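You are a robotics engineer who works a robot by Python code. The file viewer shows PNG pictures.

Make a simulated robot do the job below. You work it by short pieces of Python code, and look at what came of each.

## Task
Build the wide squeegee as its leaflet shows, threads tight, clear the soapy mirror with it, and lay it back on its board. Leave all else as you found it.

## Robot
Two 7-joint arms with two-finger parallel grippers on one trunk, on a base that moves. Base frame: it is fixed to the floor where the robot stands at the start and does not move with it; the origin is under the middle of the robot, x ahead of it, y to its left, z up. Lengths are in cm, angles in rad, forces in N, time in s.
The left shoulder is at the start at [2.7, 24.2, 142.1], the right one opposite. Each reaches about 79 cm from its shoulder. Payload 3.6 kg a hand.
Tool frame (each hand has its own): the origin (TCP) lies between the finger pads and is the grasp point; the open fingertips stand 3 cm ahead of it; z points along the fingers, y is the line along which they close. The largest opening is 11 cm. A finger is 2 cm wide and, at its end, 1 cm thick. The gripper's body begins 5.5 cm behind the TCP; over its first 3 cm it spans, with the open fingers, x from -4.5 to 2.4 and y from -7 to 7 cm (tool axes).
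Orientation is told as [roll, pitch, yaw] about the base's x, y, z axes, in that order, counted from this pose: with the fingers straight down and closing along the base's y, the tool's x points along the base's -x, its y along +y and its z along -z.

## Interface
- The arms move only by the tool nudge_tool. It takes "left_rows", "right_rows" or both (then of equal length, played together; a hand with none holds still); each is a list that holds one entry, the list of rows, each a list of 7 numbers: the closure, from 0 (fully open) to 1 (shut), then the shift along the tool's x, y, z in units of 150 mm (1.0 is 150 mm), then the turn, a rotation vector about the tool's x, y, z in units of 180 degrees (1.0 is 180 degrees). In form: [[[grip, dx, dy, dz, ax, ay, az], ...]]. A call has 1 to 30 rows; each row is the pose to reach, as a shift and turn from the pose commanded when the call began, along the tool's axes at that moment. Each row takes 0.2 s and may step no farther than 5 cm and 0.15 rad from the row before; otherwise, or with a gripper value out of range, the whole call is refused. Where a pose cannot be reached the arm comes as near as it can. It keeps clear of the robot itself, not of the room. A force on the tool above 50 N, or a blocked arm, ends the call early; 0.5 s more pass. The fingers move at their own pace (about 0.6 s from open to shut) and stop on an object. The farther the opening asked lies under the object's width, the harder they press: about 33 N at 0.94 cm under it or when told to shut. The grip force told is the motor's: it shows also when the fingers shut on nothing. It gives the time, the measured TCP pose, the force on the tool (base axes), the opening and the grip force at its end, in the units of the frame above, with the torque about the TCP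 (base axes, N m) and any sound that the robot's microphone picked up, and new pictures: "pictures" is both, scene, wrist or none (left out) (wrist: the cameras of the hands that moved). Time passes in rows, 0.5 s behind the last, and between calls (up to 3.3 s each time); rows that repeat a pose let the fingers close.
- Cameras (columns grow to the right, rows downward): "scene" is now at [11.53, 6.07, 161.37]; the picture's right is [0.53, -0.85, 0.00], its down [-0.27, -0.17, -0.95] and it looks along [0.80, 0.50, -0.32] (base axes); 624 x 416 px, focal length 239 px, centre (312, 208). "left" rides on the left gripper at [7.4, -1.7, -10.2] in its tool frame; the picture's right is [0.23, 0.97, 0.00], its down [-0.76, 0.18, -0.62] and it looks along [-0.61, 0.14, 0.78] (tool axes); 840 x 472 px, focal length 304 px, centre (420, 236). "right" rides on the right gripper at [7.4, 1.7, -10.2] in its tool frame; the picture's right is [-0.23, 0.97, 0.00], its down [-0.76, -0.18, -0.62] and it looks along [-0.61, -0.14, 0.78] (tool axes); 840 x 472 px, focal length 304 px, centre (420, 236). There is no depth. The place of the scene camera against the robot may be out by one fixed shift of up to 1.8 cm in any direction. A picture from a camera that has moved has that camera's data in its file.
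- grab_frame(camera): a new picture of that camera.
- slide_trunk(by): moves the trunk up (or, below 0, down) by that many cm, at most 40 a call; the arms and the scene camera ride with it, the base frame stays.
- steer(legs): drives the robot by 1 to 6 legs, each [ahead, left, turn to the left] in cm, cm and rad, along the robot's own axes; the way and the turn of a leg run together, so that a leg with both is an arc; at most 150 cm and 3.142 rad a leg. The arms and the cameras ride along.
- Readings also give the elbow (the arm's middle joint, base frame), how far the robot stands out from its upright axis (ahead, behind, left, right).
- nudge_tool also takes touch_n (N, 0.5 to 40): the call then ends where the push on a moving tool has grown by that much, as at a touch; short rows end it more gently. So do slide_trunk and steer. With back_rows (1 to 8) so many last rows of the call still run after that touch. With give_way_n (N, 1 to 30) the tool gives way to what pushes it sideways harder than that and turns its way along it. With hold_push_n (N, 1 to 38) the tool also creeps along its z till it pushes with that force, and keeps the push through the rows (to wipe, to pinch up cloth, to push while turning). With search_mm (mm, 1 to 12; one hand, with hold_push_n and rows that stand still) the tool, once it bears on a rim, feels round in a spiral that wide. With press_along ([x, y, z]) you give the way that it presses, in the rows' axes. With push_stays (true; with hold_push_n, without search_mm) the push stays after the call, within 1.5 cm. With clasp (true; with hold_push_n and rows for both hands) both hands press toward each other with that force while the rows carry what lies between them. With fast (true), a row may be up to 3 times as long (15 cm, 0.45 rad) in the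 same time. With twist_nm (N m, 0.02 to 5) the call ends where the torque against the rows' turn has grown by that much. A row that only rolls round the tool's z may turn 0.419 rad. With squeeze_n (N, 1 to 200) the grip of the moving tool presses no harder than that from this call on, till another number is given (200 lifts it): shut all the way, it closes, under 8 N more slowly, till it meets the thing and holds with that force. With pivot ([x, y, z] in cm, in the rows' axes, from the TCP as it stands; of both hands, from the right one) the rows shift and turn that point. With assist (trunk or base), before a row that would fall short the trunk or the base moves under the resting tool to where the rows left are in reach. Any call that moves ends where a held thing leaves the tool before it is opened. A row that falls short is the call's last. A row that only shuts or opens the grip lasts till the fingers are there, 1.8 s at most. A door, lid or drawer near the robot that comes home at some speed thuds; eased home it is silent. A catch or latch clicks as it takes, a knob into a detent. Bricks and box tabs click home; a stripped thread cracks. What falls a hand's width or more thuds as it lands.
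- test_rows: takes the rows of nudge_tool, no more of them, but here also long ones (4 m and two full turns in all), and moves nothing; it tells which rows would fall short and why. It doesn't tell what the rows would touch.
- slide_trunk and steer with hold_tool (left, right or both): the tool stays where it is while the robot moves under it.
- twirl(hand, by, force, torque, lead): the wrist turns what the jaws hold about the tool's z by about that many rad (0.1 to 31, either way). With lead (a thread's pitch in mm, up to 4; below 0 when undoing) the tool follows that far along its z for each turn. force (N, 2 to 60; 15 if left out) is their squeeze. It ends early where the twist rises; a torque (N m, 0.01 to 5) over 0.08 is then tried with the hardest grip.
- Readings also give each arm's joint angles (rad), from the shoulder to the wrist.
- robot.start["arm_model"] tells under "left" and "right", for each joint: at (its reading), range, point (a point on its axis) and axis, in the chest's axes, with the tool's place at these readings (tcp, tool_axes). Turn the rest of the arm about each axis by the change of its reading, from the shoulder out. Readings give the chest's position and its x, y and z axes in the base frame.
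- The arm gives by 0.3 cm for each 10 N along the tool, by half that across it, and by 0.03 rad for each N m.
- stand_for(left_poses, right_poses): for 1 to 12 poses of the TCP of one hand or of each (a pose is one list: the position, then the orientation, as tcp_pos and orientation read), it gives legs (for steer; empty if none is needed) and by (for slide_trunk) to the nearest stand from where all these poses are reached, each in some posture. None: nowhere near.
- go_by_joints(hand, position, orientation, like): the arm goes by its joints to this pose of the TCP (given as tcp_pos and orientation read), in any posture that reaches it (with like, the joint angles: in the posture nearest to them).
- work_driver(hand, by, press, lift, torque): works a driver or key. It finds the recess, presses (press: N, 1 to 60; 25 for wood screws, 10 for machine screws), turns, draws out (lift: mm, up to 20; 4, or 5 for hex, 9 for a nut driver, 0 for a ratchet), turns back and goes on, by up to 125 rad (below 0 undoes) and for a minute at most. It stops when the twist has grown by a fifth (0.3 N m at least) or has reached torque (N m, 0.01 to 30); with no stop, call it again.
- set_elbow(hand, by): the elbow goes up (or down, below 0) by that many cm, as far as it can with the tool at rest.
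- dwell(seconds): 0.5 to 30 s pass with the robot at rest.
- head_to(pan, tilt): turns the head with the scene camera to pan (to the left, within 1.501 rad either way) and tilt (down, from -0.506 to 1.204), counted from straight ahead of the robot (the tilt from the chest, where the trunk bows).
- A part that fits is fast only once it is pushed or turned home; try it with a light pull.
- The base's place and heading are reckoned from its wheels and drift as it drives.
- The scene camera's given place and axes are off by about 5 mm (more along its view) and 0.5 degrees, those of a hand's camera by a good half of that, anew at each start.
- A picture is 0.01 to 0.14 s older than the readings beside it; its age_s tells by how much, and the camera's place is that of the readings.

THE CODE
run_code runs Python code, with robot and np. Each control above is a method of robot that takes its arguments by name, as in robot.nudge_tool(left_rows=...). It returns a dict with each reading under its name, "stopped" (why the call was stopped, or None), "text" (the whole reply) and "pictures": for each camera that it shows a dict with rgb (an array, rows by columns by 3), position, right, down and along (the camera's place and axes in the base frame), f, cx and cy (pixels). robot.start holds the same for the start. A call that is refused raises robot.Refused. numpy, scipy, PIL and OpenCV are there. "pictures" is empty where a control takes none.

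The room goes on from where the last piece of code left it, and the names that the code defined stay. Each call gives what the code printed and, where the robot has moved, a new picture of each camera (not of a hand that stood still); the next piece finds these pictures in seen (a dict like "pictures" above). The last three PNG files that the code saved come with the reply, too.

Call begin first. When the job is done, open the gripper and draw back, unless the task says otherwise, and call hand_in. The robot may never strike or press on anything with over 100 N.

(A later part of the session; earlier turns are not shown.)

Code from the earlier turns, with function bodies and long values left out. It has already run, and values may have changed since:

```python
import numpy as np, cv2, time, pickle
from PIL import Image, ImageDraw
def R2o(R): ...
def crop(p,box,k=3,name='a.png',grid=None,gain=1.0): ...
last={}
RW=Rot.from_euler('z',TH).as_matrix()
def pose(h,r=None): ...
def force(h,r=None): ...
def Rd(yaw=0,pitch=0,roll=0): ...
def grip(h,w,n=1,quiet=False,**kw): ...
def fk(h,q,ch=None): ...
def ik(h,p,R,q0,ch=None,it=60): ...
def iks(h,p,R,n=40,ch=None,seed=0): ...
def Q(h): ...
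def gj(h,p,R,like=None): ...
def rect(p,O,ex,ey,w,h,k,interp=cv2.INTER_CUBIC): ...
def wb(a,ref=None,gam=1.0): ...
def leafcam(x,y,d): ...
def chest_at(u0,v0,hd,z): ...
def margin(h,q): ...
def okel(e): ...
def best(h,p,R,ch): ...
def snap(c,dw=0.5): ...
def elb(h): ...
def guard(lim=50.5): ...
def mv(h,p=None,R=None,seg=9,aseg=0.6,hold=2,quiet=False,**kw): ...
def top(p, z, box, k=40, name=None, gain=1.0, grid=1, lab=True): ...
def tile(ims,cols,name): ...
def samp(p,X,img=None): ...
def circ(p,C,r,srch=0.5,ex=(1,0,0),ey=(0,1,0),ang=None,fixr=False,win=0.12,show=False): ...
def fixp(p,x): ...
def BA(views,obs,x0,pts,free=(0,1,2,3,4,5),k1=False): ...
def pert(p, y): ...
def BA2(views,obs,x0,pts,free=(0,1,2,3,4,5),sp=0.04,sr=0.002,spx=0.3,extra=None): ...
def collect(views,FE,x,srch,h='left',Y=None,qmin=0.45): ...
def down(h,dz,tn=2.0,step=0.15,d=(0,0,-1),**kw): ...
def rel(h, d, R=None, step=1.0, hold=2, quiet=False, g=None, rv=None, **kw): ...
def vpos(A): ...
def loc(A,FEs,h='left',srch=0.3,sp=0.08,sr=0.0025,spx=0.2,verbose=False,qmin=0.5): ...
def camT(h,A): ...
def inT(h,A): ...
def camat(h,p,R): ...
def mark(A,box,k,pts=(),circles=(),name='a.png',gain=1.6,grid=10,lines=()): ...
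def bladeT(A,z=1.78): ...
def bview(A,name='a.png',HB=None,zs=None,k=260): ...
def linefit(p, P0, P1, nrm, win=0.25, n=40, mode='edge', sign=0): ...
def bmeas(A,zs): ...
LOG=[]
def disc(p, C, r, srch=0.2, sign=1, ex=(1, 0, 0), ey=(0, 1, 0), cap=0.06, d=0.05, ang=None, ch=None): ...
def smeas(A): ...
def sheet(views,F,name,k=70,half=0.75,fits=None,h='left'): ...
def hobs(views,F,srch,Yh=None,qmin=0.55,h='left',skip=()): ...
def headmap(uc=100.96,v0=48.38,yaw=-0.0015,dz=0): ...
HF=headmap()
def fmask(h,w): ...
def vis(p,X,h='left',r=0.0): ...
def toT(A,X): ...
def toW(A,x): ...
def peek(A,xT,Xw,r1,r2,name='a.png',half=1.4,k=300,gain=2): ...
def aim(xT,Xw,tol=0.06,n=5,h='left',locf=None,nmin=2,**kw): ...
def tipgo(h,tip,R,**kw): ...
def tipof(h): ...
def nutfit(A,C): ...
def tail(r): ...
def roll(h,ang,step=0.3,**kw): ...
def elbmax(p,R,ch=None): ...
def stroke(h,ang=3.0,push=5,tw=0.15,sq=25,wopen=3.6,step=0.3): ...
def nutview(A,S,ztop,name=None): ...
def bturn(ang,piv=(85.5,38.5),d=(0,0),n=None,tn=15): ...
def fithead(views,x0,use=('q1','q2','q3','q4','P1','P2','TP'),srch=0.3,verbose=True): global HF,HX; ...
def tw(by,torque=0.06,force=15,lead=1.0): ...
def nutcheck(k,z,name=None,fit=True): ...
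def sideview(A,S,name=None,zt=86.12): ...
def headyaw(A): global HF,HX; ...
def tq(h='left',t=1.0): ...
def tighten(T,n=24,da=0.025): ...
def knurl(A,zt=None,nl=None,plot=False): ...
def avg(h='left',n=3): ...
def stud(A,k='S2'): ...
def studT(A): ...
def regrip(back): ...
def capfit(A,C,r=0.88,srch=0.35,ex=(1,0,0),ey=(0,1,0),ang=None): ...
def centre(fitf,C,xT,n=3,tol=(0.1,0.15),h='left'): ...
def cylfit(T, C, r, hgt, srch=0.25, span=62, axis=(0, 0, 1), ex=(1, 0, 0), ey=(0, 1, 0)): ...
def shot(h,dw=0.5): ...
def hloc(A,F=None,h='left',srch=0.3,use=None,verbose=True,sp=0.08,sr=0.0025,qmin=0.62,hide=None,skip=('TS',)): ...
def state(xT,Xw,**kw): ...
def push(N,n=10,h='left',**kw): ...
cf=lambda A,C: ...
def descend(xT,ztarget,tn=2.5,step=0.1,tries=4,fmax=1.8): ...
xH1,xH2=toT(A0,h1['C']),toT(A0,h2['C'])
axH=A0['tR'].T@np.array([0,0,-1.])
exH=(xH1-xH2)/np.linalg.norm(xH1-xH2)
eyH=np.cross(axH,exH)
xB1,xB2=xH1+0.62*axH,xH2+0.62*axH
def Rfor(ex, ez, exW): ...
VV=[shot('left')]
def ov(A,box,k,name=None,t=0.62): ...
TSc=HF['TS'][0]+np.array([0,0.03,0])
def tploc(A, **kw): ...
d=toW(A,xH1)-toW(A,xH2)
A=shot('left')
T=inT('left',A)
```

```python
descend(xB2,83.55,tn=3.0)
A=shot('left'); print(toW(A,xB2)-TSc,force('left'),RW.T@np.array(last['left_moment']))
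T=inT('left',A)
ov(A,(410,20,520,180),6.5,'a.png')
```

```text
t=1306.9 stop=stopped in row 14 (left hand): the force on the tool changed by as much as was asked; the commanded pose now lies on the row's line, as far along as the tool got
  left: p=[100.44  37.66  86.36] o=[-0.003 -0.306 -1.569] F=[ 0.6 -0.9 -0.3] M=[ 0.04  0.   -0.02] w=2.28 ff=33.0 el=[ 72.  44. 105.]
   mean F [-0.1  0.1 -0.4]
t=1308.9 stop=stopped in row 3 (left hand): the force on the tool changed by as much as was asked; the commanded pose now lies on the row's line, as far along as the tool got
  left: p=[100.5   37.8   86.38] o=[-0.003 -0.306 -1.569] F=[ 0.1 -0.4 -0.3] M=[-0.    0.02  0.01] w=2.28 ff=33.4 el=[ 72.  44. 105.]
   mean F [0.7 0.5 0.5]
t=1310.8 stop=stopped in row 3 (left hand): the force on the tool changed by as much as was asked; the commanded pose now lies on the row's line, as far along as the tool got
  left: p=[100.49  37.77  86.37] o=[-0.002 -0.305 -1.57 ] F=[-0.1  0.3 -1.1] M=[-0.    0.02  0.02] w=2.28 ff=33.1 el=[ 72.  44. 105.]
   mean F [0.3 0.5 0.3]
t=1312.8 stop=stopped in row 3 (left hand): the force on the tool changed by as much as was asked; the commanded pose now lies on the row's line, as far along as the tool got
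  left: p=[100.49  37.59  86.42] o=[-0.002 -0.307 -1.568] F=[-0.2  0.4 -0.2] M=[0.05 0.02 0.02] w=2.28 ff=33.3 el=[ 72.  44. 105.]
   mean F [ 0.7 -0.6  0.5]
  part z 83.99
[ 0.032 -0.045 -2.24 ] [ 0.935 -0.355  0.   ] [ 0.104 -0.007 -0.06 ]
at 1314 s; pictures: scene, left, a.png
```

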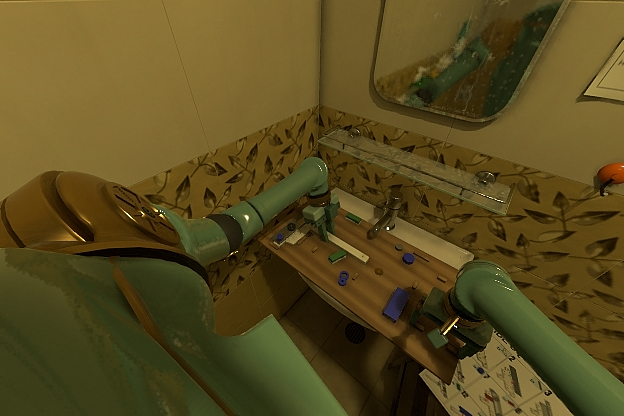

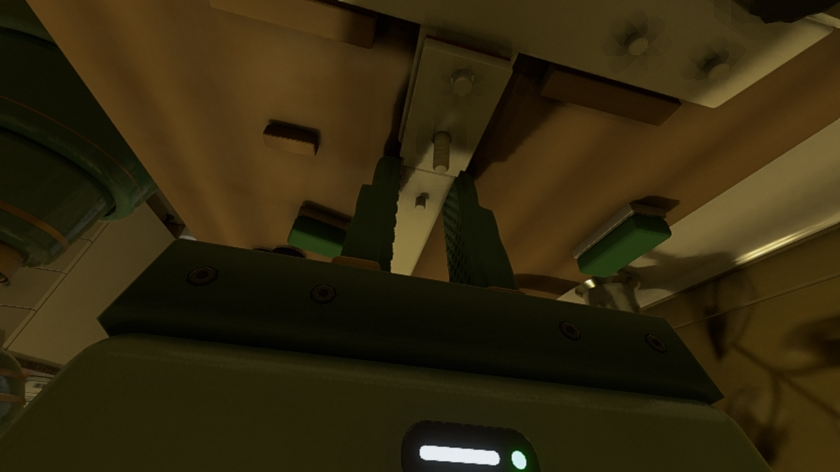

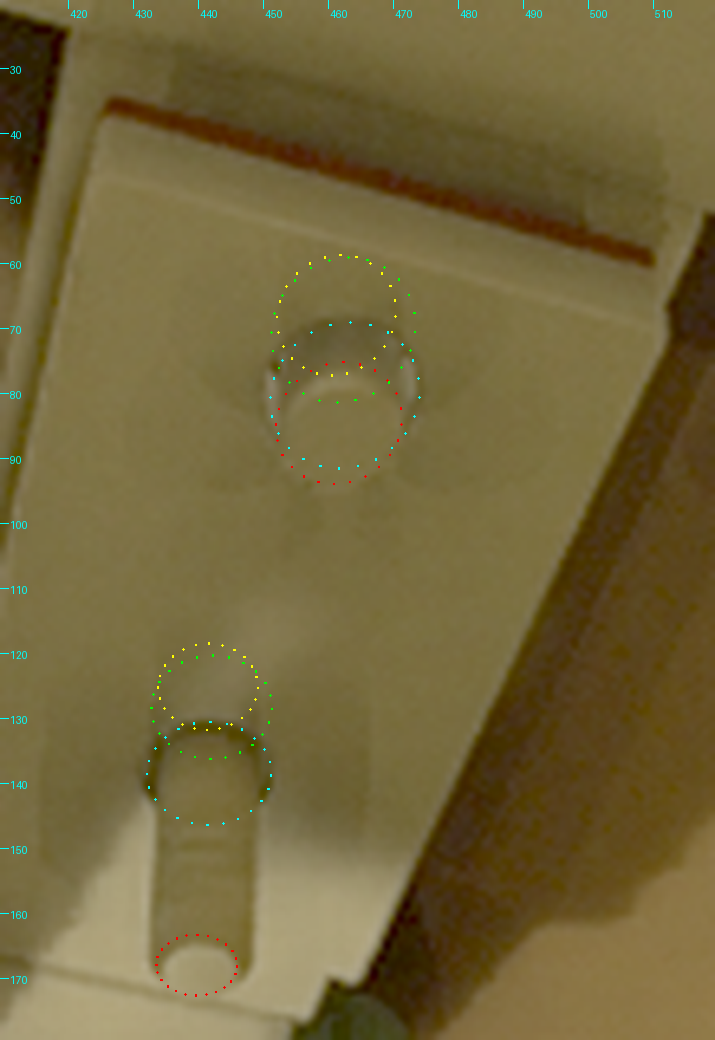

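```python
r=grip('left',3.8,n=3,quiet=True)
r=rel('left',(0,0.8,4.5),step=1.2,quiet=True); A=shot('left'); crop(A,(280,0,640,280),2.5,'b.png',gain=1.8)
R=Rd(-np.pi/2,0)
r=mv('left',(100.2,28,91.5),R,quiet=True)
r=grip('left',3.4,n=2,quiet=True)
r=mv('left',(100.15,19.6,88),R)
A=shot('left'); w=circ(A,(100.1,19.6,83.05),1.17,srch=0.6); hh=circ(A,w['C'],0.35,srch=0.2); print(w,hh)
top(A,83.05,(96,105,15,25),80,'a.png',1.6)
```

```text
t=1320.9 stop=None
  left: p=[100.09  19.62  88.04] o=[-0.003 -0.    -1.574] F=[-0.1  0.  -1.4] M=[0.01 0.01 0.  ] w=3.39 ff=0.0 el=[ 76.  35. 104.]
{'C': array([99.988, 19.122, 83.05 ]), 'r': np.float64(1.1660642082232964), 'q': 1.0, 'uv': array([418.138, 173.451]), 'e': 0.4805813729763031} {'C': array([99.991, 19.119, 83.05 ]), 'r': np.float64(0.3862910968716214), 'q': 1.0, 'uv': array([418.178, 173.502]), 'e': 0.5039198398590088}
at 1321 s; pictures: scene, left, b.png, a.png
```

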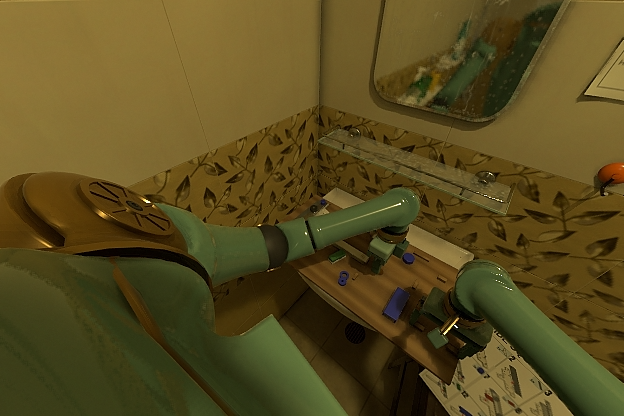

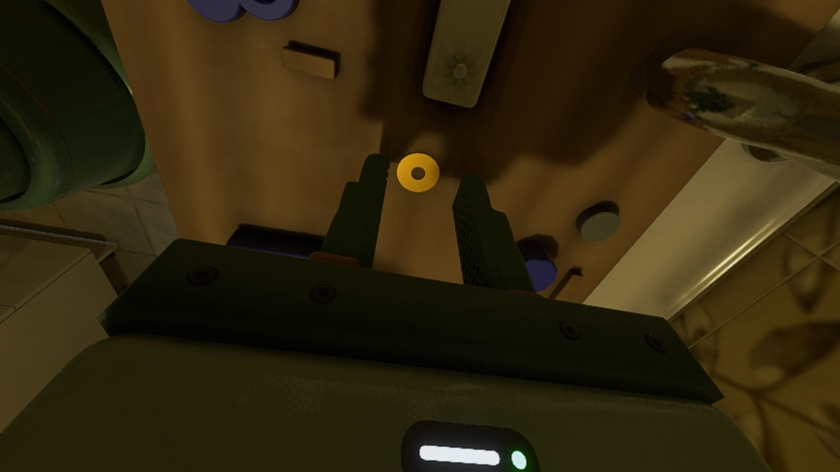

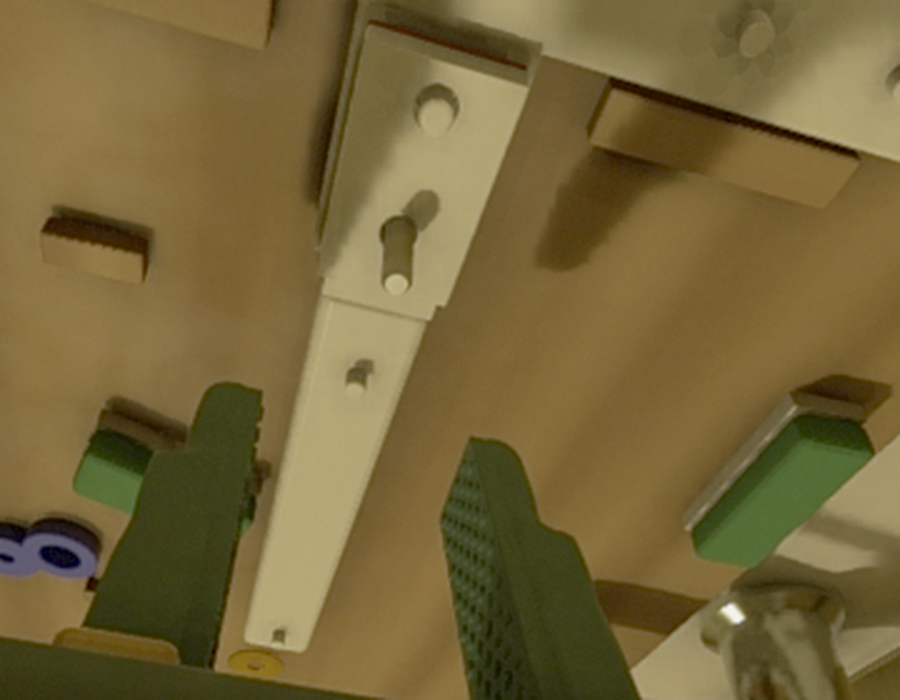

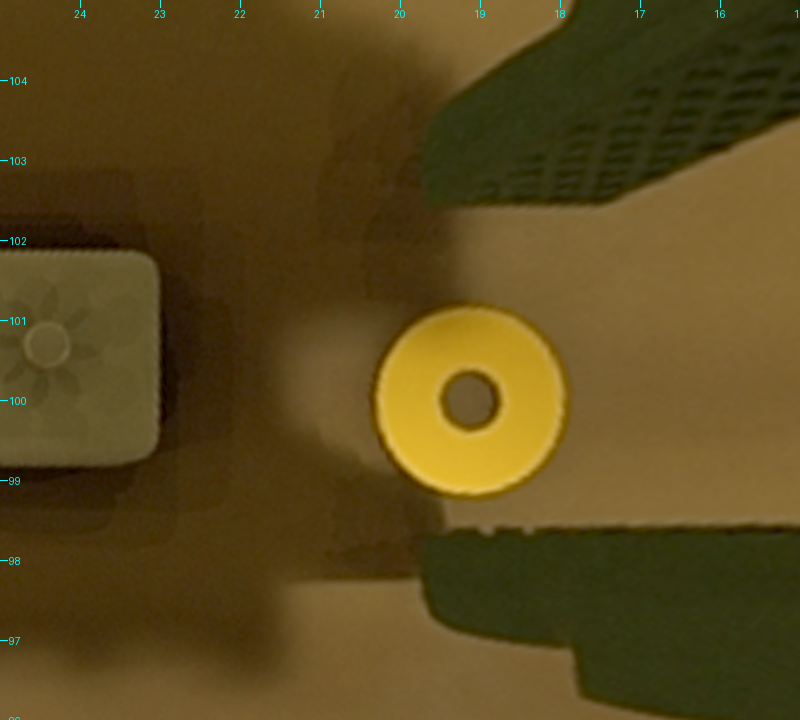

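```python
r=mv('left',(99.91,19.12,86.55),R,step=0.6,touch_n=5)
wf=lambda A,C: circ(A,C,1.17,srch=0.4)['C']
A,C=centre(wf,w['C'],np.array([0,0.08,3.5]),n=2,tol=(0.15,0.15))
for i in range(3):
    r=down('left',pose('left')[0][2]-85.6,tn=2.5,step=0.07)
    M,F=tq(); print(F,M,pose('left')[0])
    if F[2]>0.8 or pose('left')[0][2]<85.75: break
r=grip('left',1.3,n=7,squeeze_n=10)
A1=shot('left')
r=rel('left',(0,0,1.0),step=0.3)
A2=shot('left')
T=inT('left',A2); g1=circ(T,(0,0.08,2.87),0.38,srch=0.4); g2=circ(T,g1['C'],1.17,srch=0.2); print(g1,g2)
tile([crop(a,(345,110,505,260),4.5,None,gain=2.0) for a in (A1,A2)],2,'a.png')
```

```text
t=1322.6 stop=None
  left: p=[99.99 19.14 86.37] o=[ 0.003  0.004 -1.568] F=[-0.2  0.6 -0.4] M=[0.02 0.   0.01] w=3.39 ff=0.2 el=[ 76.  35. 103.]
  part [100.01  19.15  83.05] in tool [0.02 0.08 3.3 ] err [-0.    0.02  0.2 ]
t=1325.4 stop=stopped in row 9 (left hand): the force on the tool changed by as much as was asked; the commanded pose now lies on the row's line, as far along as the tool got
  left: p=[99.87 19.07 85.97] o=[ 0.003  0.004 -1.568] F=[ 0.4 -0.   0.5] M=[-0.01  0.09 -0.02] w=3.39 ff=0.2 el=[ 76.  35. 103.]
[-1.188 -0.405  1.933] [-0.038  0.05  -0.007] [99.873 19.08  85.97 ]
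t=1329.3 stop=None
  left: p=[99.9  19.06 85.96] o=[ 0.002  0.    -1.568] F=[-0.1  1.1  0.5] M=[ 0.04 -0.01 -0.01] w=2.18 ff=8.2 el=[ 76.  35. 103.]
t=1331.1 stop=None
  left: p=[99.82 19.05 86.97] o=[ 0.002  0.    -1.568] F=[-0.6 -0.3  0.1] M=[ 0.    0.01 -0.02] w=2.18 ff=8.1 el=[ 76.  35. 103.]
{'C': array([-0.006,  0.08 ,  2.87 ]), 'r': np.float64(0.36823230424555414), 'q': 0.9375, 'uv': array([422.82 , 183.986]), 'e': 0.5206549763679504} {'C': array([0.057, 0.067, 2.87 ]), 'r': np.float64(1.1989088778773156), 'q': 0.6458333333333334, 'uv': array([422.876, 182.801]), 'e': 0.27401435375213623}
at 1332 s; pictures: scene, left, a.png
```

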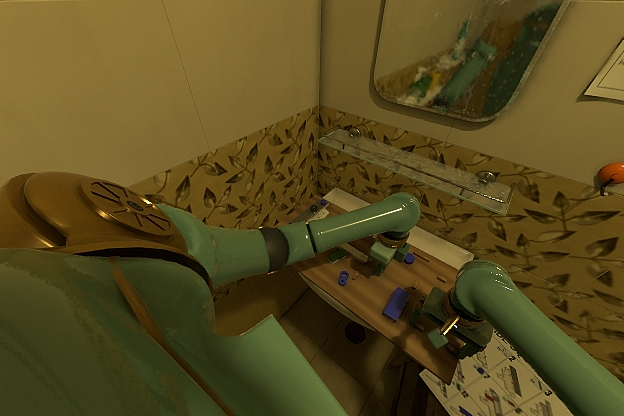

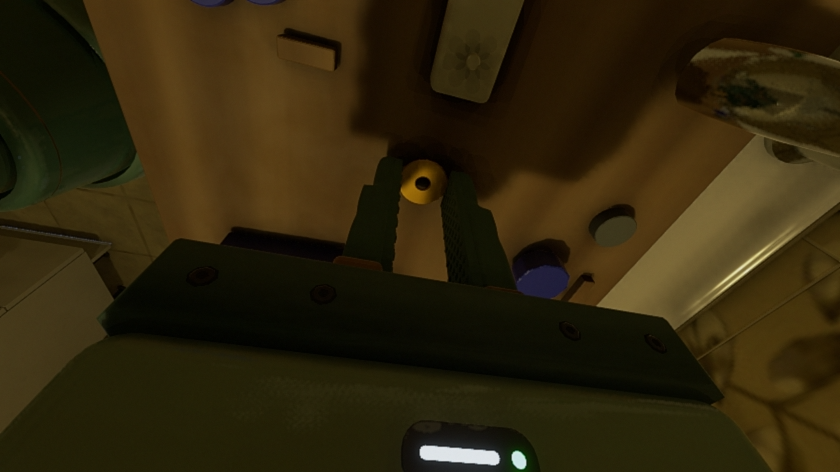

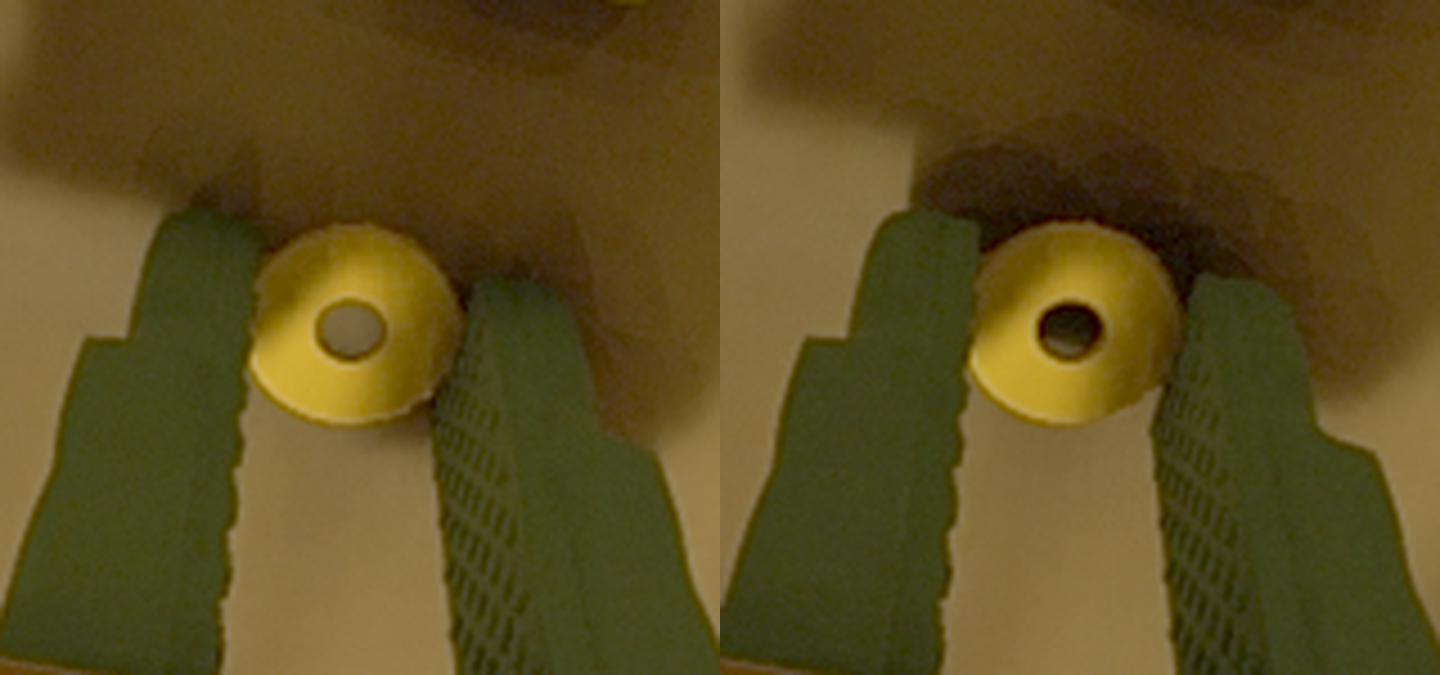

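```python
xW=np.array([0.0,0.08,2.97])
r=rel('left',(0,0,3.2),step=1.2,quiet=True)
r=mv('left',(100.4,36.5,90.5),R,quiet=True); VV=[shot('left')]
r=mv('left',(100.4,40.1,89.9),R); VV.append(shot('left'))
fithead(VV,HX,use=('q1','q2','q3','q4','S1','S2'))
A,ks=hloc(VV[0],skip=('TP',))
TS=HF['TS'][0]; r=rel('left',(0,0,-0.45),quiet=True)
A,e,m=aim(xW,TS+np.array([0,0,0.25]),n=4,tol=0.05,skip=('TS','TP'))
mark(A,(385,125,465,230),9,circles=[(HF[k][0],HF[k][1],'lime') for k in('TS','TP')]+[(toW(A,xW-np.array([0,0,0.1])),0.37,'cyan')],gain=2.0)
```

```text
t=1336.6 stop=None
  left: p=[100.42  40.24  89.9 ] o=[ 0.001 -0.001 -1.578] F=[ 0.3  0.5 -0.5] M=[-0.05 -0.01  0.01] w=2.18 ff=7.9 el=[ 72.  46. 107.]
head [100.4    47.524   0.001] [(0, 'q4', 0.11), (1, 'q1', 0.02), (1, 'q2', 0.02), (1, 'q3', 0.02), (1, 'q4', 0.07), (1, 'S2', 0.04)]
   hloc [('q4', 0.1)] [-0.01  0.1  -0.  ] [0.5 0.1 0.6]
   hloc [('S2', 0.3), ('q1', 0.3), ('q2', 0.4), ('q3', 0.3), ('q4', 0.2)] [ 0.01  0.01 -0.05] [ 0.5  0.5 -0.4]
  aim err [-0.072 -0.026  0.05 ] mean [-0.072 -0.026  0.05 ] o [ 0.001 -0.    -1.579]
   hloc [('S2', 0.4), ('q1', 0.4), ('q2', 0.8), ('q3', 0.7), ('q4', 0.7)] [ 0.01  0.08 -0.06] [-0.4  1.   0.3]
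  aim err [-0.047 -0.005 -0.023] mean [-0.023 -0.003 -0.011] o [-0.001 -0.001 -1.578]
at 1340 s; pictures: scene, left, a.png
```

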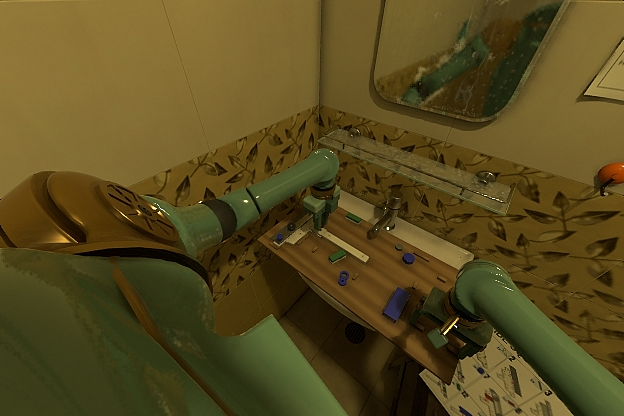

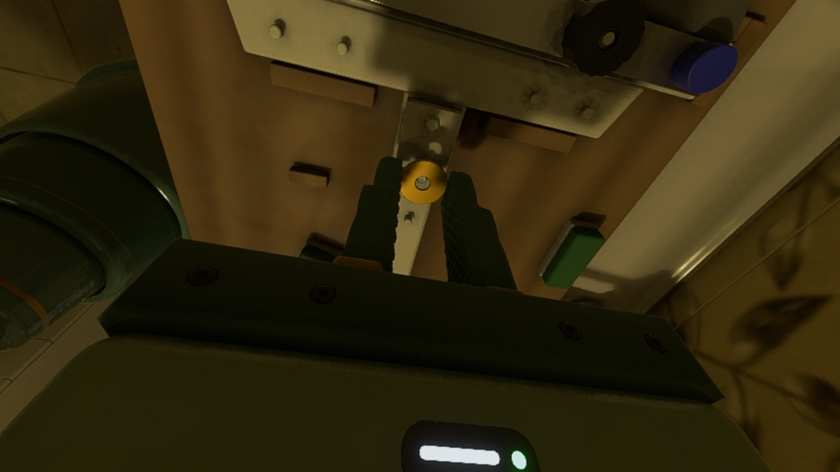

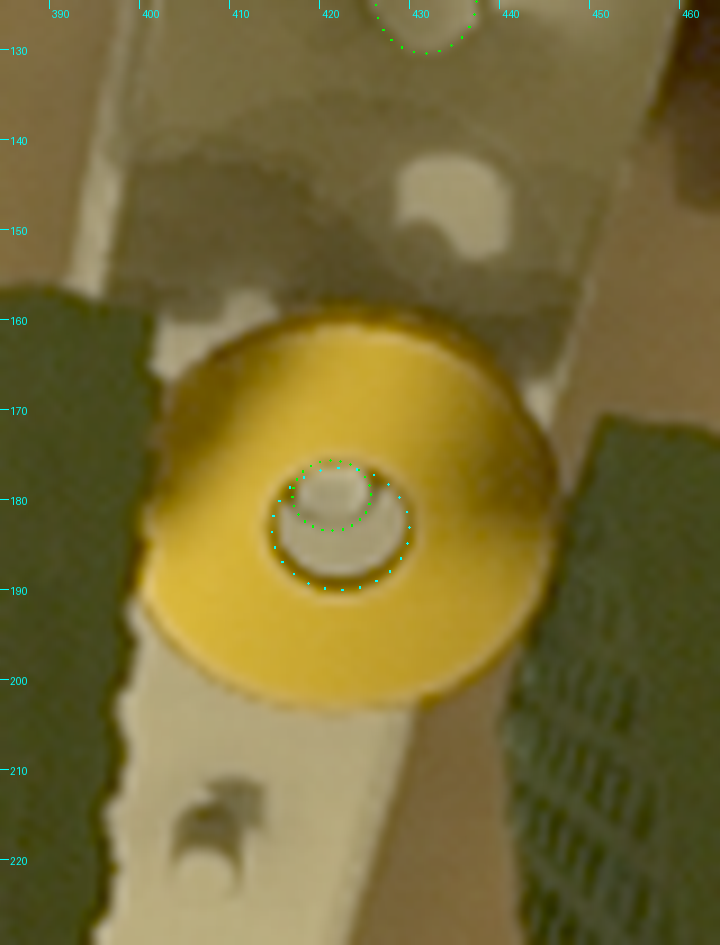

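```python
descend(xW,84.4,tn=2.5,tries=2)
A=shot('left'); im1=crop(A,(365,120,485,240),5,None,gain=2.0)
if (pose('left')[0]+pose('left')[1]@xW)[2]<84.8:
    r=rel('left',(0,0,0.06),quiet=True)
    r=grip('left',3.6,n=3,quiet=True)
    r=rel('left',(0,0,3.5),step=1.2,quiet=True); A=shot('left'); tile([im1,crop(A,(365,100,485,220),5,None,gain=2.0)],2,'b.png')
    r=grip('left',5,n=2,quiet=True)
    r=mv('left',(102,25,92),Rd(-0.8,-0.1),quiet=True)
    r=mv('left',(104,17,91),Rd(0,-0.22),quiet=True); K1=shot('left')
    r=mv('left',(107.4,14.8,89),Rd(0,-0.22),touch_n=6); K2=shot('left')
    tile([top(a,84.35,(104,114,9,21),55,None,1.7) for a in (K1,K2)],2,'a.png')
```

```text
t=1343.3 stop=stopped in row 16 (left hand): the force on the tool changed by as much as was asked; the commanded pose now lies on the row's line, as far along as the tool got
  left: p=[100.37  40.19  88.21] o=[ 0.001  0.    -1.578] F=[ 0.  -1.6  0.4] M=[-0.02  0.03  0.02] w=2.19 ff=8.4 el=[ 72.  45. 106.]
   mean F [-0.2 -1.  -0.2]
t=1346.5 stop=stopped in row 9 (left hand): the force on the tool changed by as much as was asked; the commanded pose now lies on the row's line, as far along as the tool got
  left: p=[100.41  40.07  87.51] o=[-0.001  0.    -1.577] F=[-2.  -0.1  1.8] M=[-0.03  0.06  0.01] w=2.19 ff=8.7 el=[ 72.  45. 106.]
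   mean F [-1.1 -0.7  1.1]
  part z 84.54
t=1360.1 stop=None
  left: p=[107.38  14.8   88.95] o=[ 0.002 -0.22   0.001] F=[ 0.1 -0.1 -1.3] M=[ 0.    0.   -0.01] w=5.0 ff=0.1 el=[ 79.  30. 105.]
at 1361 s; pictures: scene, left, b.png, a.png
```

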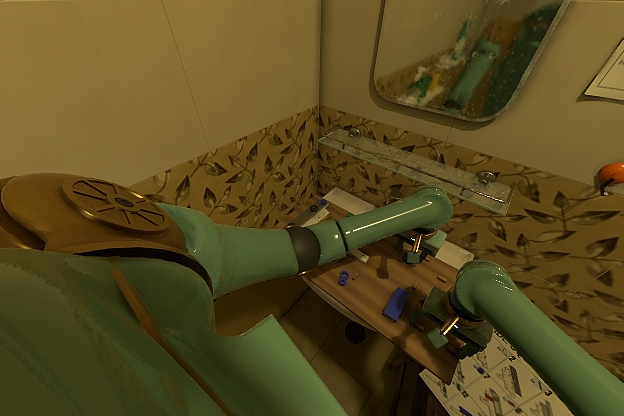

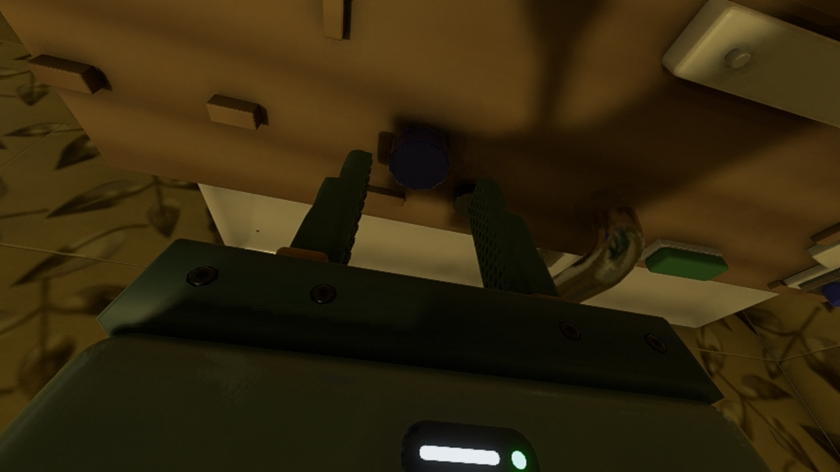

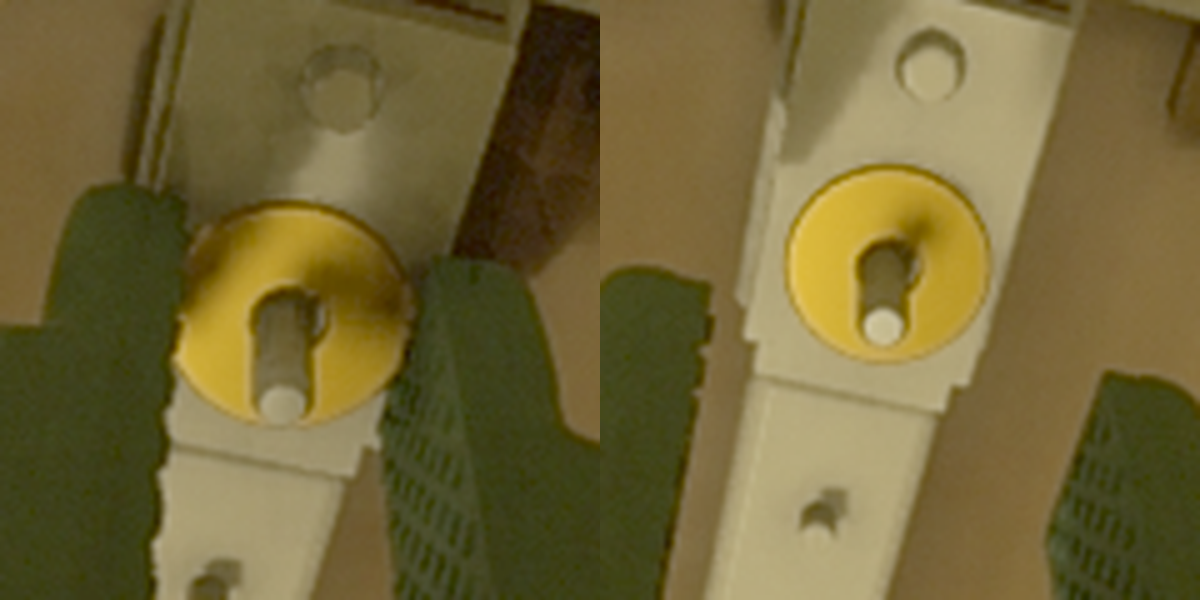

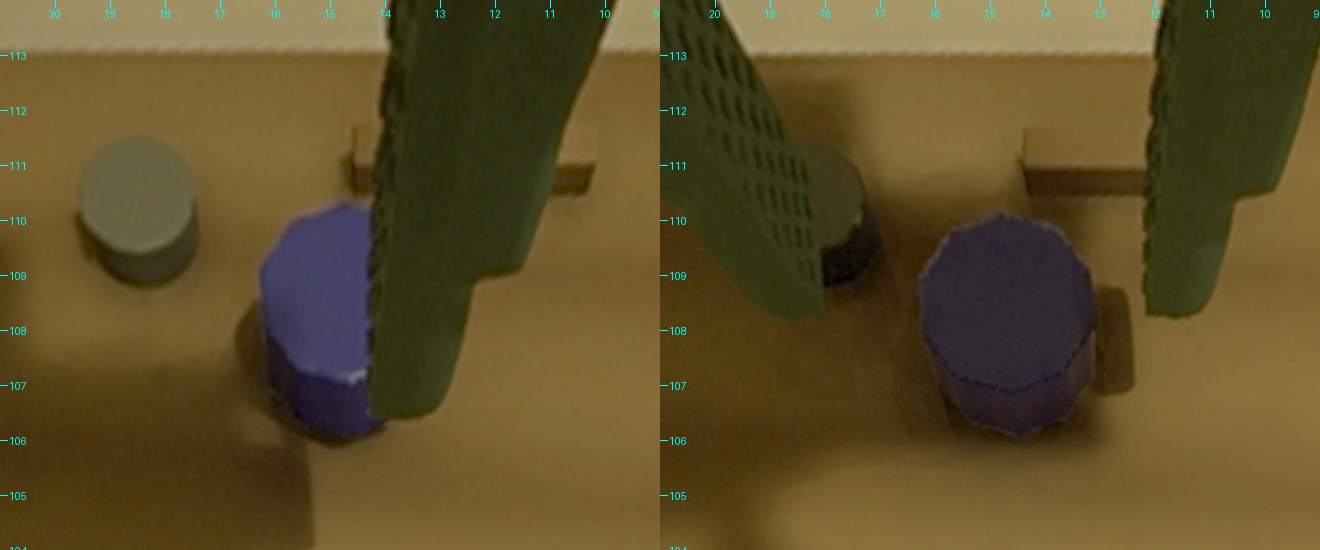

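```python
cand=[a for a in LOG if a.get('h')=='left' and a['t']>694 and vis(a,(108.3,14.6,84.6),'left',1.7)]
print([(round(a['t']),a['position'].round().tolist()) for a in cand])
sel=[]
for a in cand:
    if all(np.linalg.norm(a['position']-b['position'])>5 for b in sel): sel.append(a)
ims=[]
for a in sel[:12]:
    im=top(a,84.7,(105,113.5,11.5,21),38,None,1.7); ImageDraw.Draw(im).text((60,300),str(a['position'].round()),fill='white'); ims.append(im)
tile(ims,4,'a.png')
```

```text
[(695, [103.0, 27.0, 105.0]), (704, [102.0, 36.0, 101.0]), (711, [102.0, 36.0, 102.0]), (862, [99.0, 53.0, 98.0]), (896, [93.0, 33.0, 99.0]), (902, [93.0, 32.0, 100.0]), (902, [93.0, 32.0, 100.0]), (903, [93.0, 32.0, 100.0]), (1157, [95.0, 48.0, 101.0]), (1195, [90.0, 25.0, 99.0]), (1196, [90.0, 25.0, 99.0]), (1196, [90.0, 25.0, 99.0]), (1275, [95.0, 26.0, 101.0]), (1361, [98.0, 13.0, 97.0])]
at 1361 s; pictures: a.png
```

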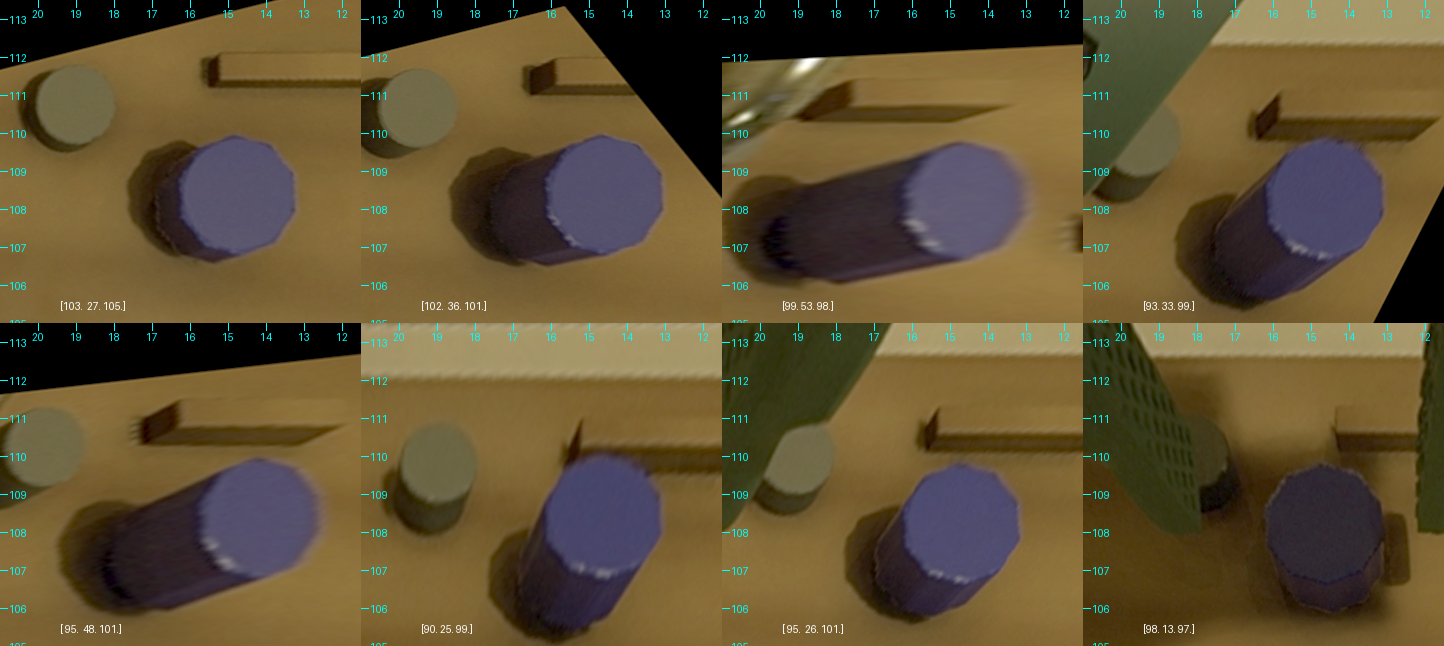

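```python
R=Rd(0,-0.22)
r=grip('left',4.2,n=2,quiet=True)
r=mv('left',(107.95,14.65,86.55),R,step=0.6,touch_n=5)
def polyfit12(T,C,r,ex,ey,srch=0.3,n=12):
    # regular polygon outline (brightness or colour edge) of the top face
    C=np.array(C,float); ex=np.array(ex,float); ey=np.array(ey,float); a=np.linspace(0,2*np.pi,96,endpoint=False); D=np.cos(a)[:,None]*ex+np.sin(a)[:,None]*ey
    keep=np.abs(np.sin(a))<0.93; best=None
    for s,st,phs in((srch,0.03,np.arange(0,2*np.pi/n,0.06)),(0.04,0.008,None)):
        if phs is None: phs=best[2]+np.arange(-0.05,0.051,0.02)
        g=np.arange(-s,s+1e-6,st); G=g[:,None,None]*ex+g[None,:,None]*ey; X=C+G[:,:,None,:]; best=None
        for ph in phs:
            rr=(r*np.cos(np.pi/n)/np.cos((a-ph)%(2*np.pi/n)-np.pi/n))[keep,None]
            e=np.linalg.norm(samp(T,X+D[keep]*(rr+0.04))-samp(T,X+D[keep]*(rr-0.04)),axis=-1); sc=np.sqrt(e).mean(-1)
            i,j=np.unravel_index(sc.argmax(),sc.shape)
            if best is None or sc[i,j]>best[0]: best=(sc[i,j],C+G[i,j],ph)
        C=best[1]
    return best
kf=lambda A,C: polyfit12(A,C,1.55,(-1,0,0),(0,1,0))[1]
A,C=centre(kf,np.array([108.27,14.73,84.75]),np.array([0.1,0.08,1.85]),n=2,tol=(0.25,0.2))
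r=grip('left',0,n=5,squeeze_n=15); A0=shot('left'); C=kf(A0,C); c=toT(A0,C); ax=A0['tR'].T@np.array([0,0,-1.]); exT=A0['tR'].T@np.array([-1.,0,0]); print(c,ax)
r=rel('left',(-2,0,2.5),step=0.8,quiet=True)
r=mv('left',(101,20,91),R)
A=avg(); T=inT('left',A); b=polyfit12(T,c,1.55,exT,(0,1,0)); print(b); c=b[1]; xK=c+1.85*ax
P=[c+1.55*(np.cos(b[2]+k*np.pi/6)*exT+np.sin(b[2]+k*np.pi/6)*np.array([0,1.,0])) for k in range(13)]
mark(T,(375,140,475,235),9,pts=[(p,'red') for p in P]+[(p+1.4*ax,'yellow') for p in P],gain=2.2)
```

```text
t=1362.9 stop=None
  left: p=[108.    14.56  86.55] o=[ 0.002 -0.219  0.001] F=[-0.2 -0.  -0.6] M=[-0.01 -0.02  0.  ] w=4.26 ff=0.2 el=[ 79.  29. 105.]
  part [108.31  14.52  84.75] in tool [ 0.02 -0.02  1.87] err [ 0.08 -0.1  -0.01]
t=1365.2 stop=None
  left: p=[107.97  14.56  86.55] o=[ 0.    -0.221 -0.002] F=[-0.2  0.4  0. ] M=[-0.    0.02 -0.02] w=2.93 ff=13.0 el=[ 79.  29. 105.]
[0.105 0.035 1.788] [ 0.219 -0.001  0.976]
t=1368.5 stop=None
  left: p=[100.89  20.05  91.05] o=[ 0.    -0.221 -0.002] F=[0.  0.  0.4] M=[0.03 0.02 0.01] w=2.93 ff=13.2 el=[ 74.  35. 102.]
(np.float32(0.40244126), array([0.126, 0.049, 1.783]), np.float64(0.09))
at 1370 s; pictures: scene, left, a.png
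```

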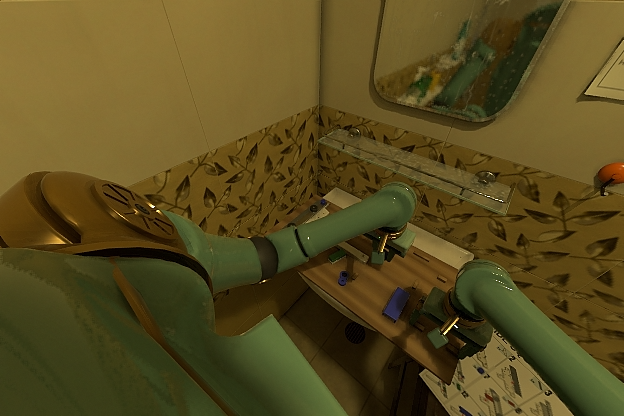

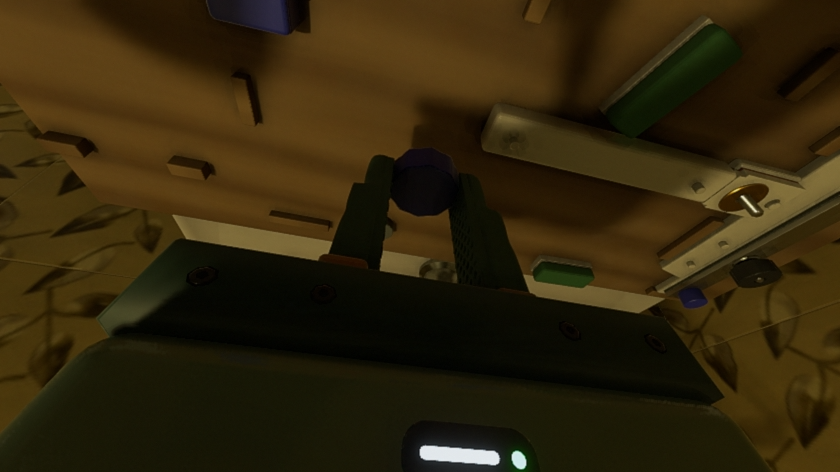

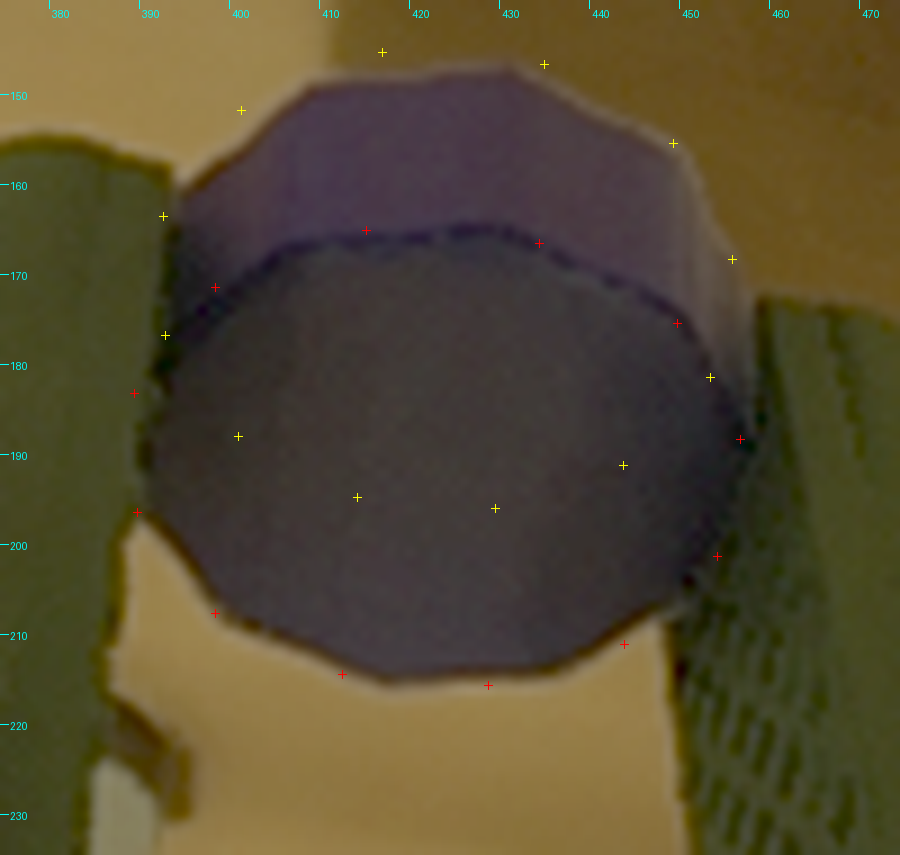

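```python
b=polyfit12(T,c,1.55,exT,(0,1,0),n=10); print(b); c=b[1]; xK=c+1.85*ax; print(xK)
R=Rfor(exT,ax,(0,1,0)); print(R2o(R))
r=mv('left',(100.5,32,91.5),Rd(-0.9,-0.22),quiet=True)
r=mv('left',HF['TS'][0]+np.array([0,0,1.2])-R@xK,R); VV=[shot('left')]
fithead(VV,HX,use=('q1','q2','q3','q4','S1','S2'))
r=rel('left',(0,0,-0.85),quiet=True)
A,e,m=aim(xK,HF['TS'][0]+np.array([0,0,0.3]),n=4,tol=0.05,skip=('TS',))
mark(A,(240,0,640,240),3,circles=[(HF[k][0],HF[k][1],'lime') for k in HF]+[(toW(A,c),1.5,'cyan'),(np.r_[HF['TS'][0][:2],84.65],1.17,'red')],gain=2.0)
```

```text
(np.float32(0.4274239), array([0.097, 0.071, 1.79 ]), np.float64(0.57))
[0.501 0.07  3.595]
[ 0.001 -0.22  -1.575]
t=1375.2 stop=None
  left: p=[100.36  40.43  90.93] o=[ 0.    -0.217 -1.574] F=[0.3 0.8 0. ] M=[ 0.01  0.02 -0.01] w=2.93 ff=12.5 el=[ 72.  47. 108.]
head [100.427  47.441   0.   ] [(0, 'q2', 0.04), (0, 'q3', 0.08), (0, 'q4', 0.04), (0, 'S2', 0.01)]
   hloc [('S2', 0.5), ('q2', 0.3), ('q3', 1.6), ('q4', 0.8), ('TP', 0.1)] [-0.05  0.03  0.  ] [ 1.4 -0.8 -0.9]
  aim err [-0.017 -0.066 -0.081] mean [-0.017 -0.066 -0.081] o [-0.001 -0.215 -1.574]
   hloc [('S2', 0.5), ('q2', 0.4), ('q3', 1.7), ('q4', 0.6), ('TP', 0.6)] [ 0.02 -0.02 -0.02] [ 1.  -0.3  0.2]
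  aim err [-0.02  -0.021  0.032] mean [-0.01  -0.011  0.016] o [-0.001 -0.215 -1.573]
at 1378 s; pictures: scene, left, a.png
```

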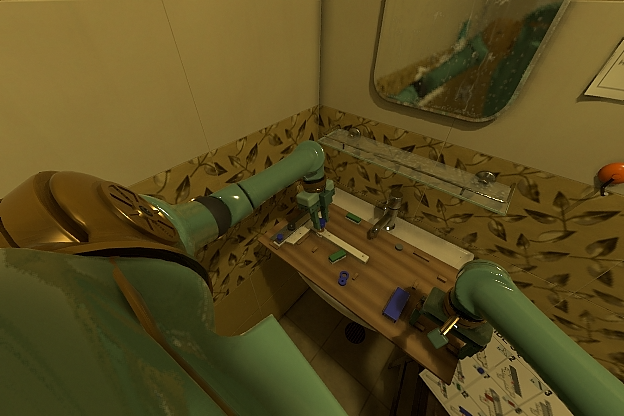

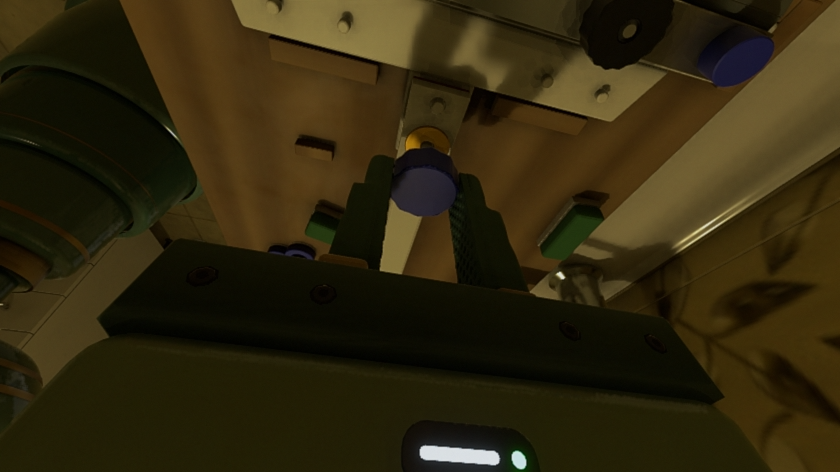

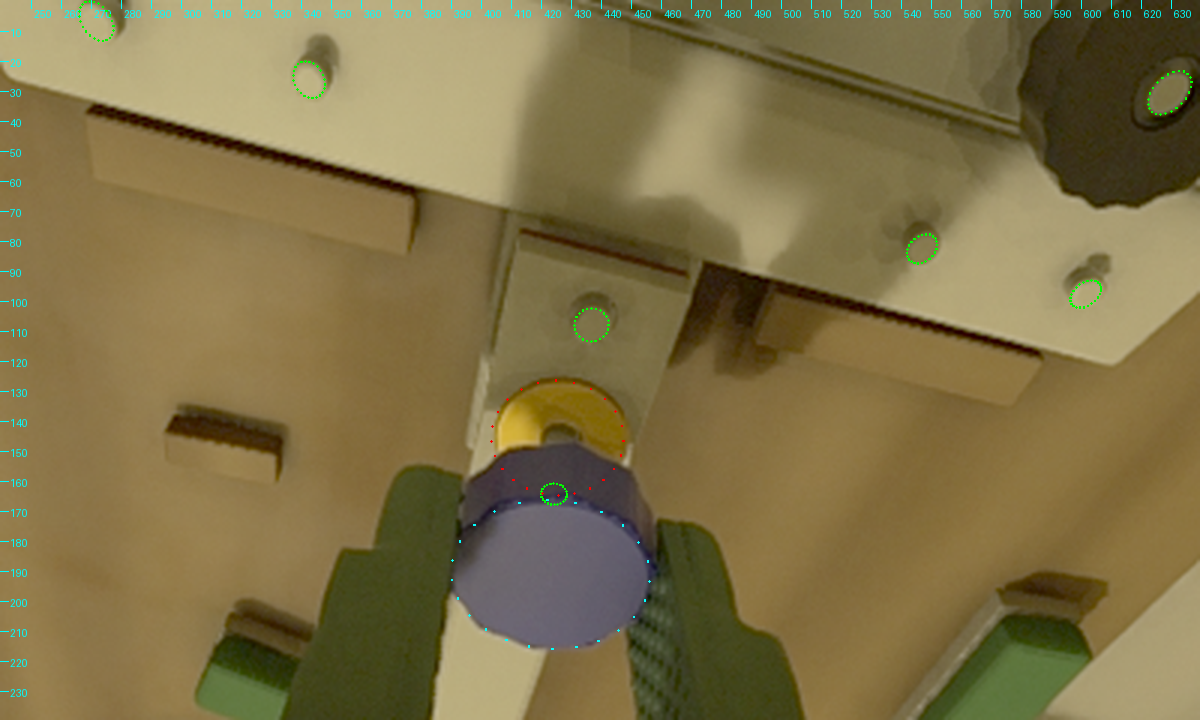

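```python
descend(xK,84.7,tn=3.2,tries=4,fmax=1.5)
B=state(xK,HF['TS'][0]); T=inT('left',B); print(polyfit12(T,c,1.55,exT,(0,1,0),n=10))
crop(B,(345,90,505,240),6,'a.png',gain=2.2)
```

```text
t=1382.0 stop=stopped in row 17 (left hand): the force on the tool changed by as much as was asked; the commanded pose now lies on the row's line, as far along as the tool got
  left: p=[100.46  40.35  88.48] o=[ 0.    -0.216 -1.572] F=[ 0.1 -1.2  1.2] M=[-0.03 -0.01 -0.01] w=2.93 ff=12.2 el=[ 72.  46. 106.]
   mean F [ 0.  -1.4  1.5]
t=1383.5 stop=None
  left: p=[100.45  40.35  88.48] o=[ 0.    -0.216 -1.572] F=[ 1.  -3.6  2.8] M=[-0.07 -0.03 -0.04] w=2.93 ff=12.1 el=[ 71.  46. 107.]
  part z 84.86
  at [ 0.02 -0.07 -1.19] F [ 0.  -3.   4.1] z 88.45 ['S2', 'q1', 'q2', 'q4', 'TP']
(np.float32(0.41959676), array([0.06 , 0.079, 1.798]), np.float64(0.049999999999999996))
at 1384 s; pictures: scene, left, a.png
```

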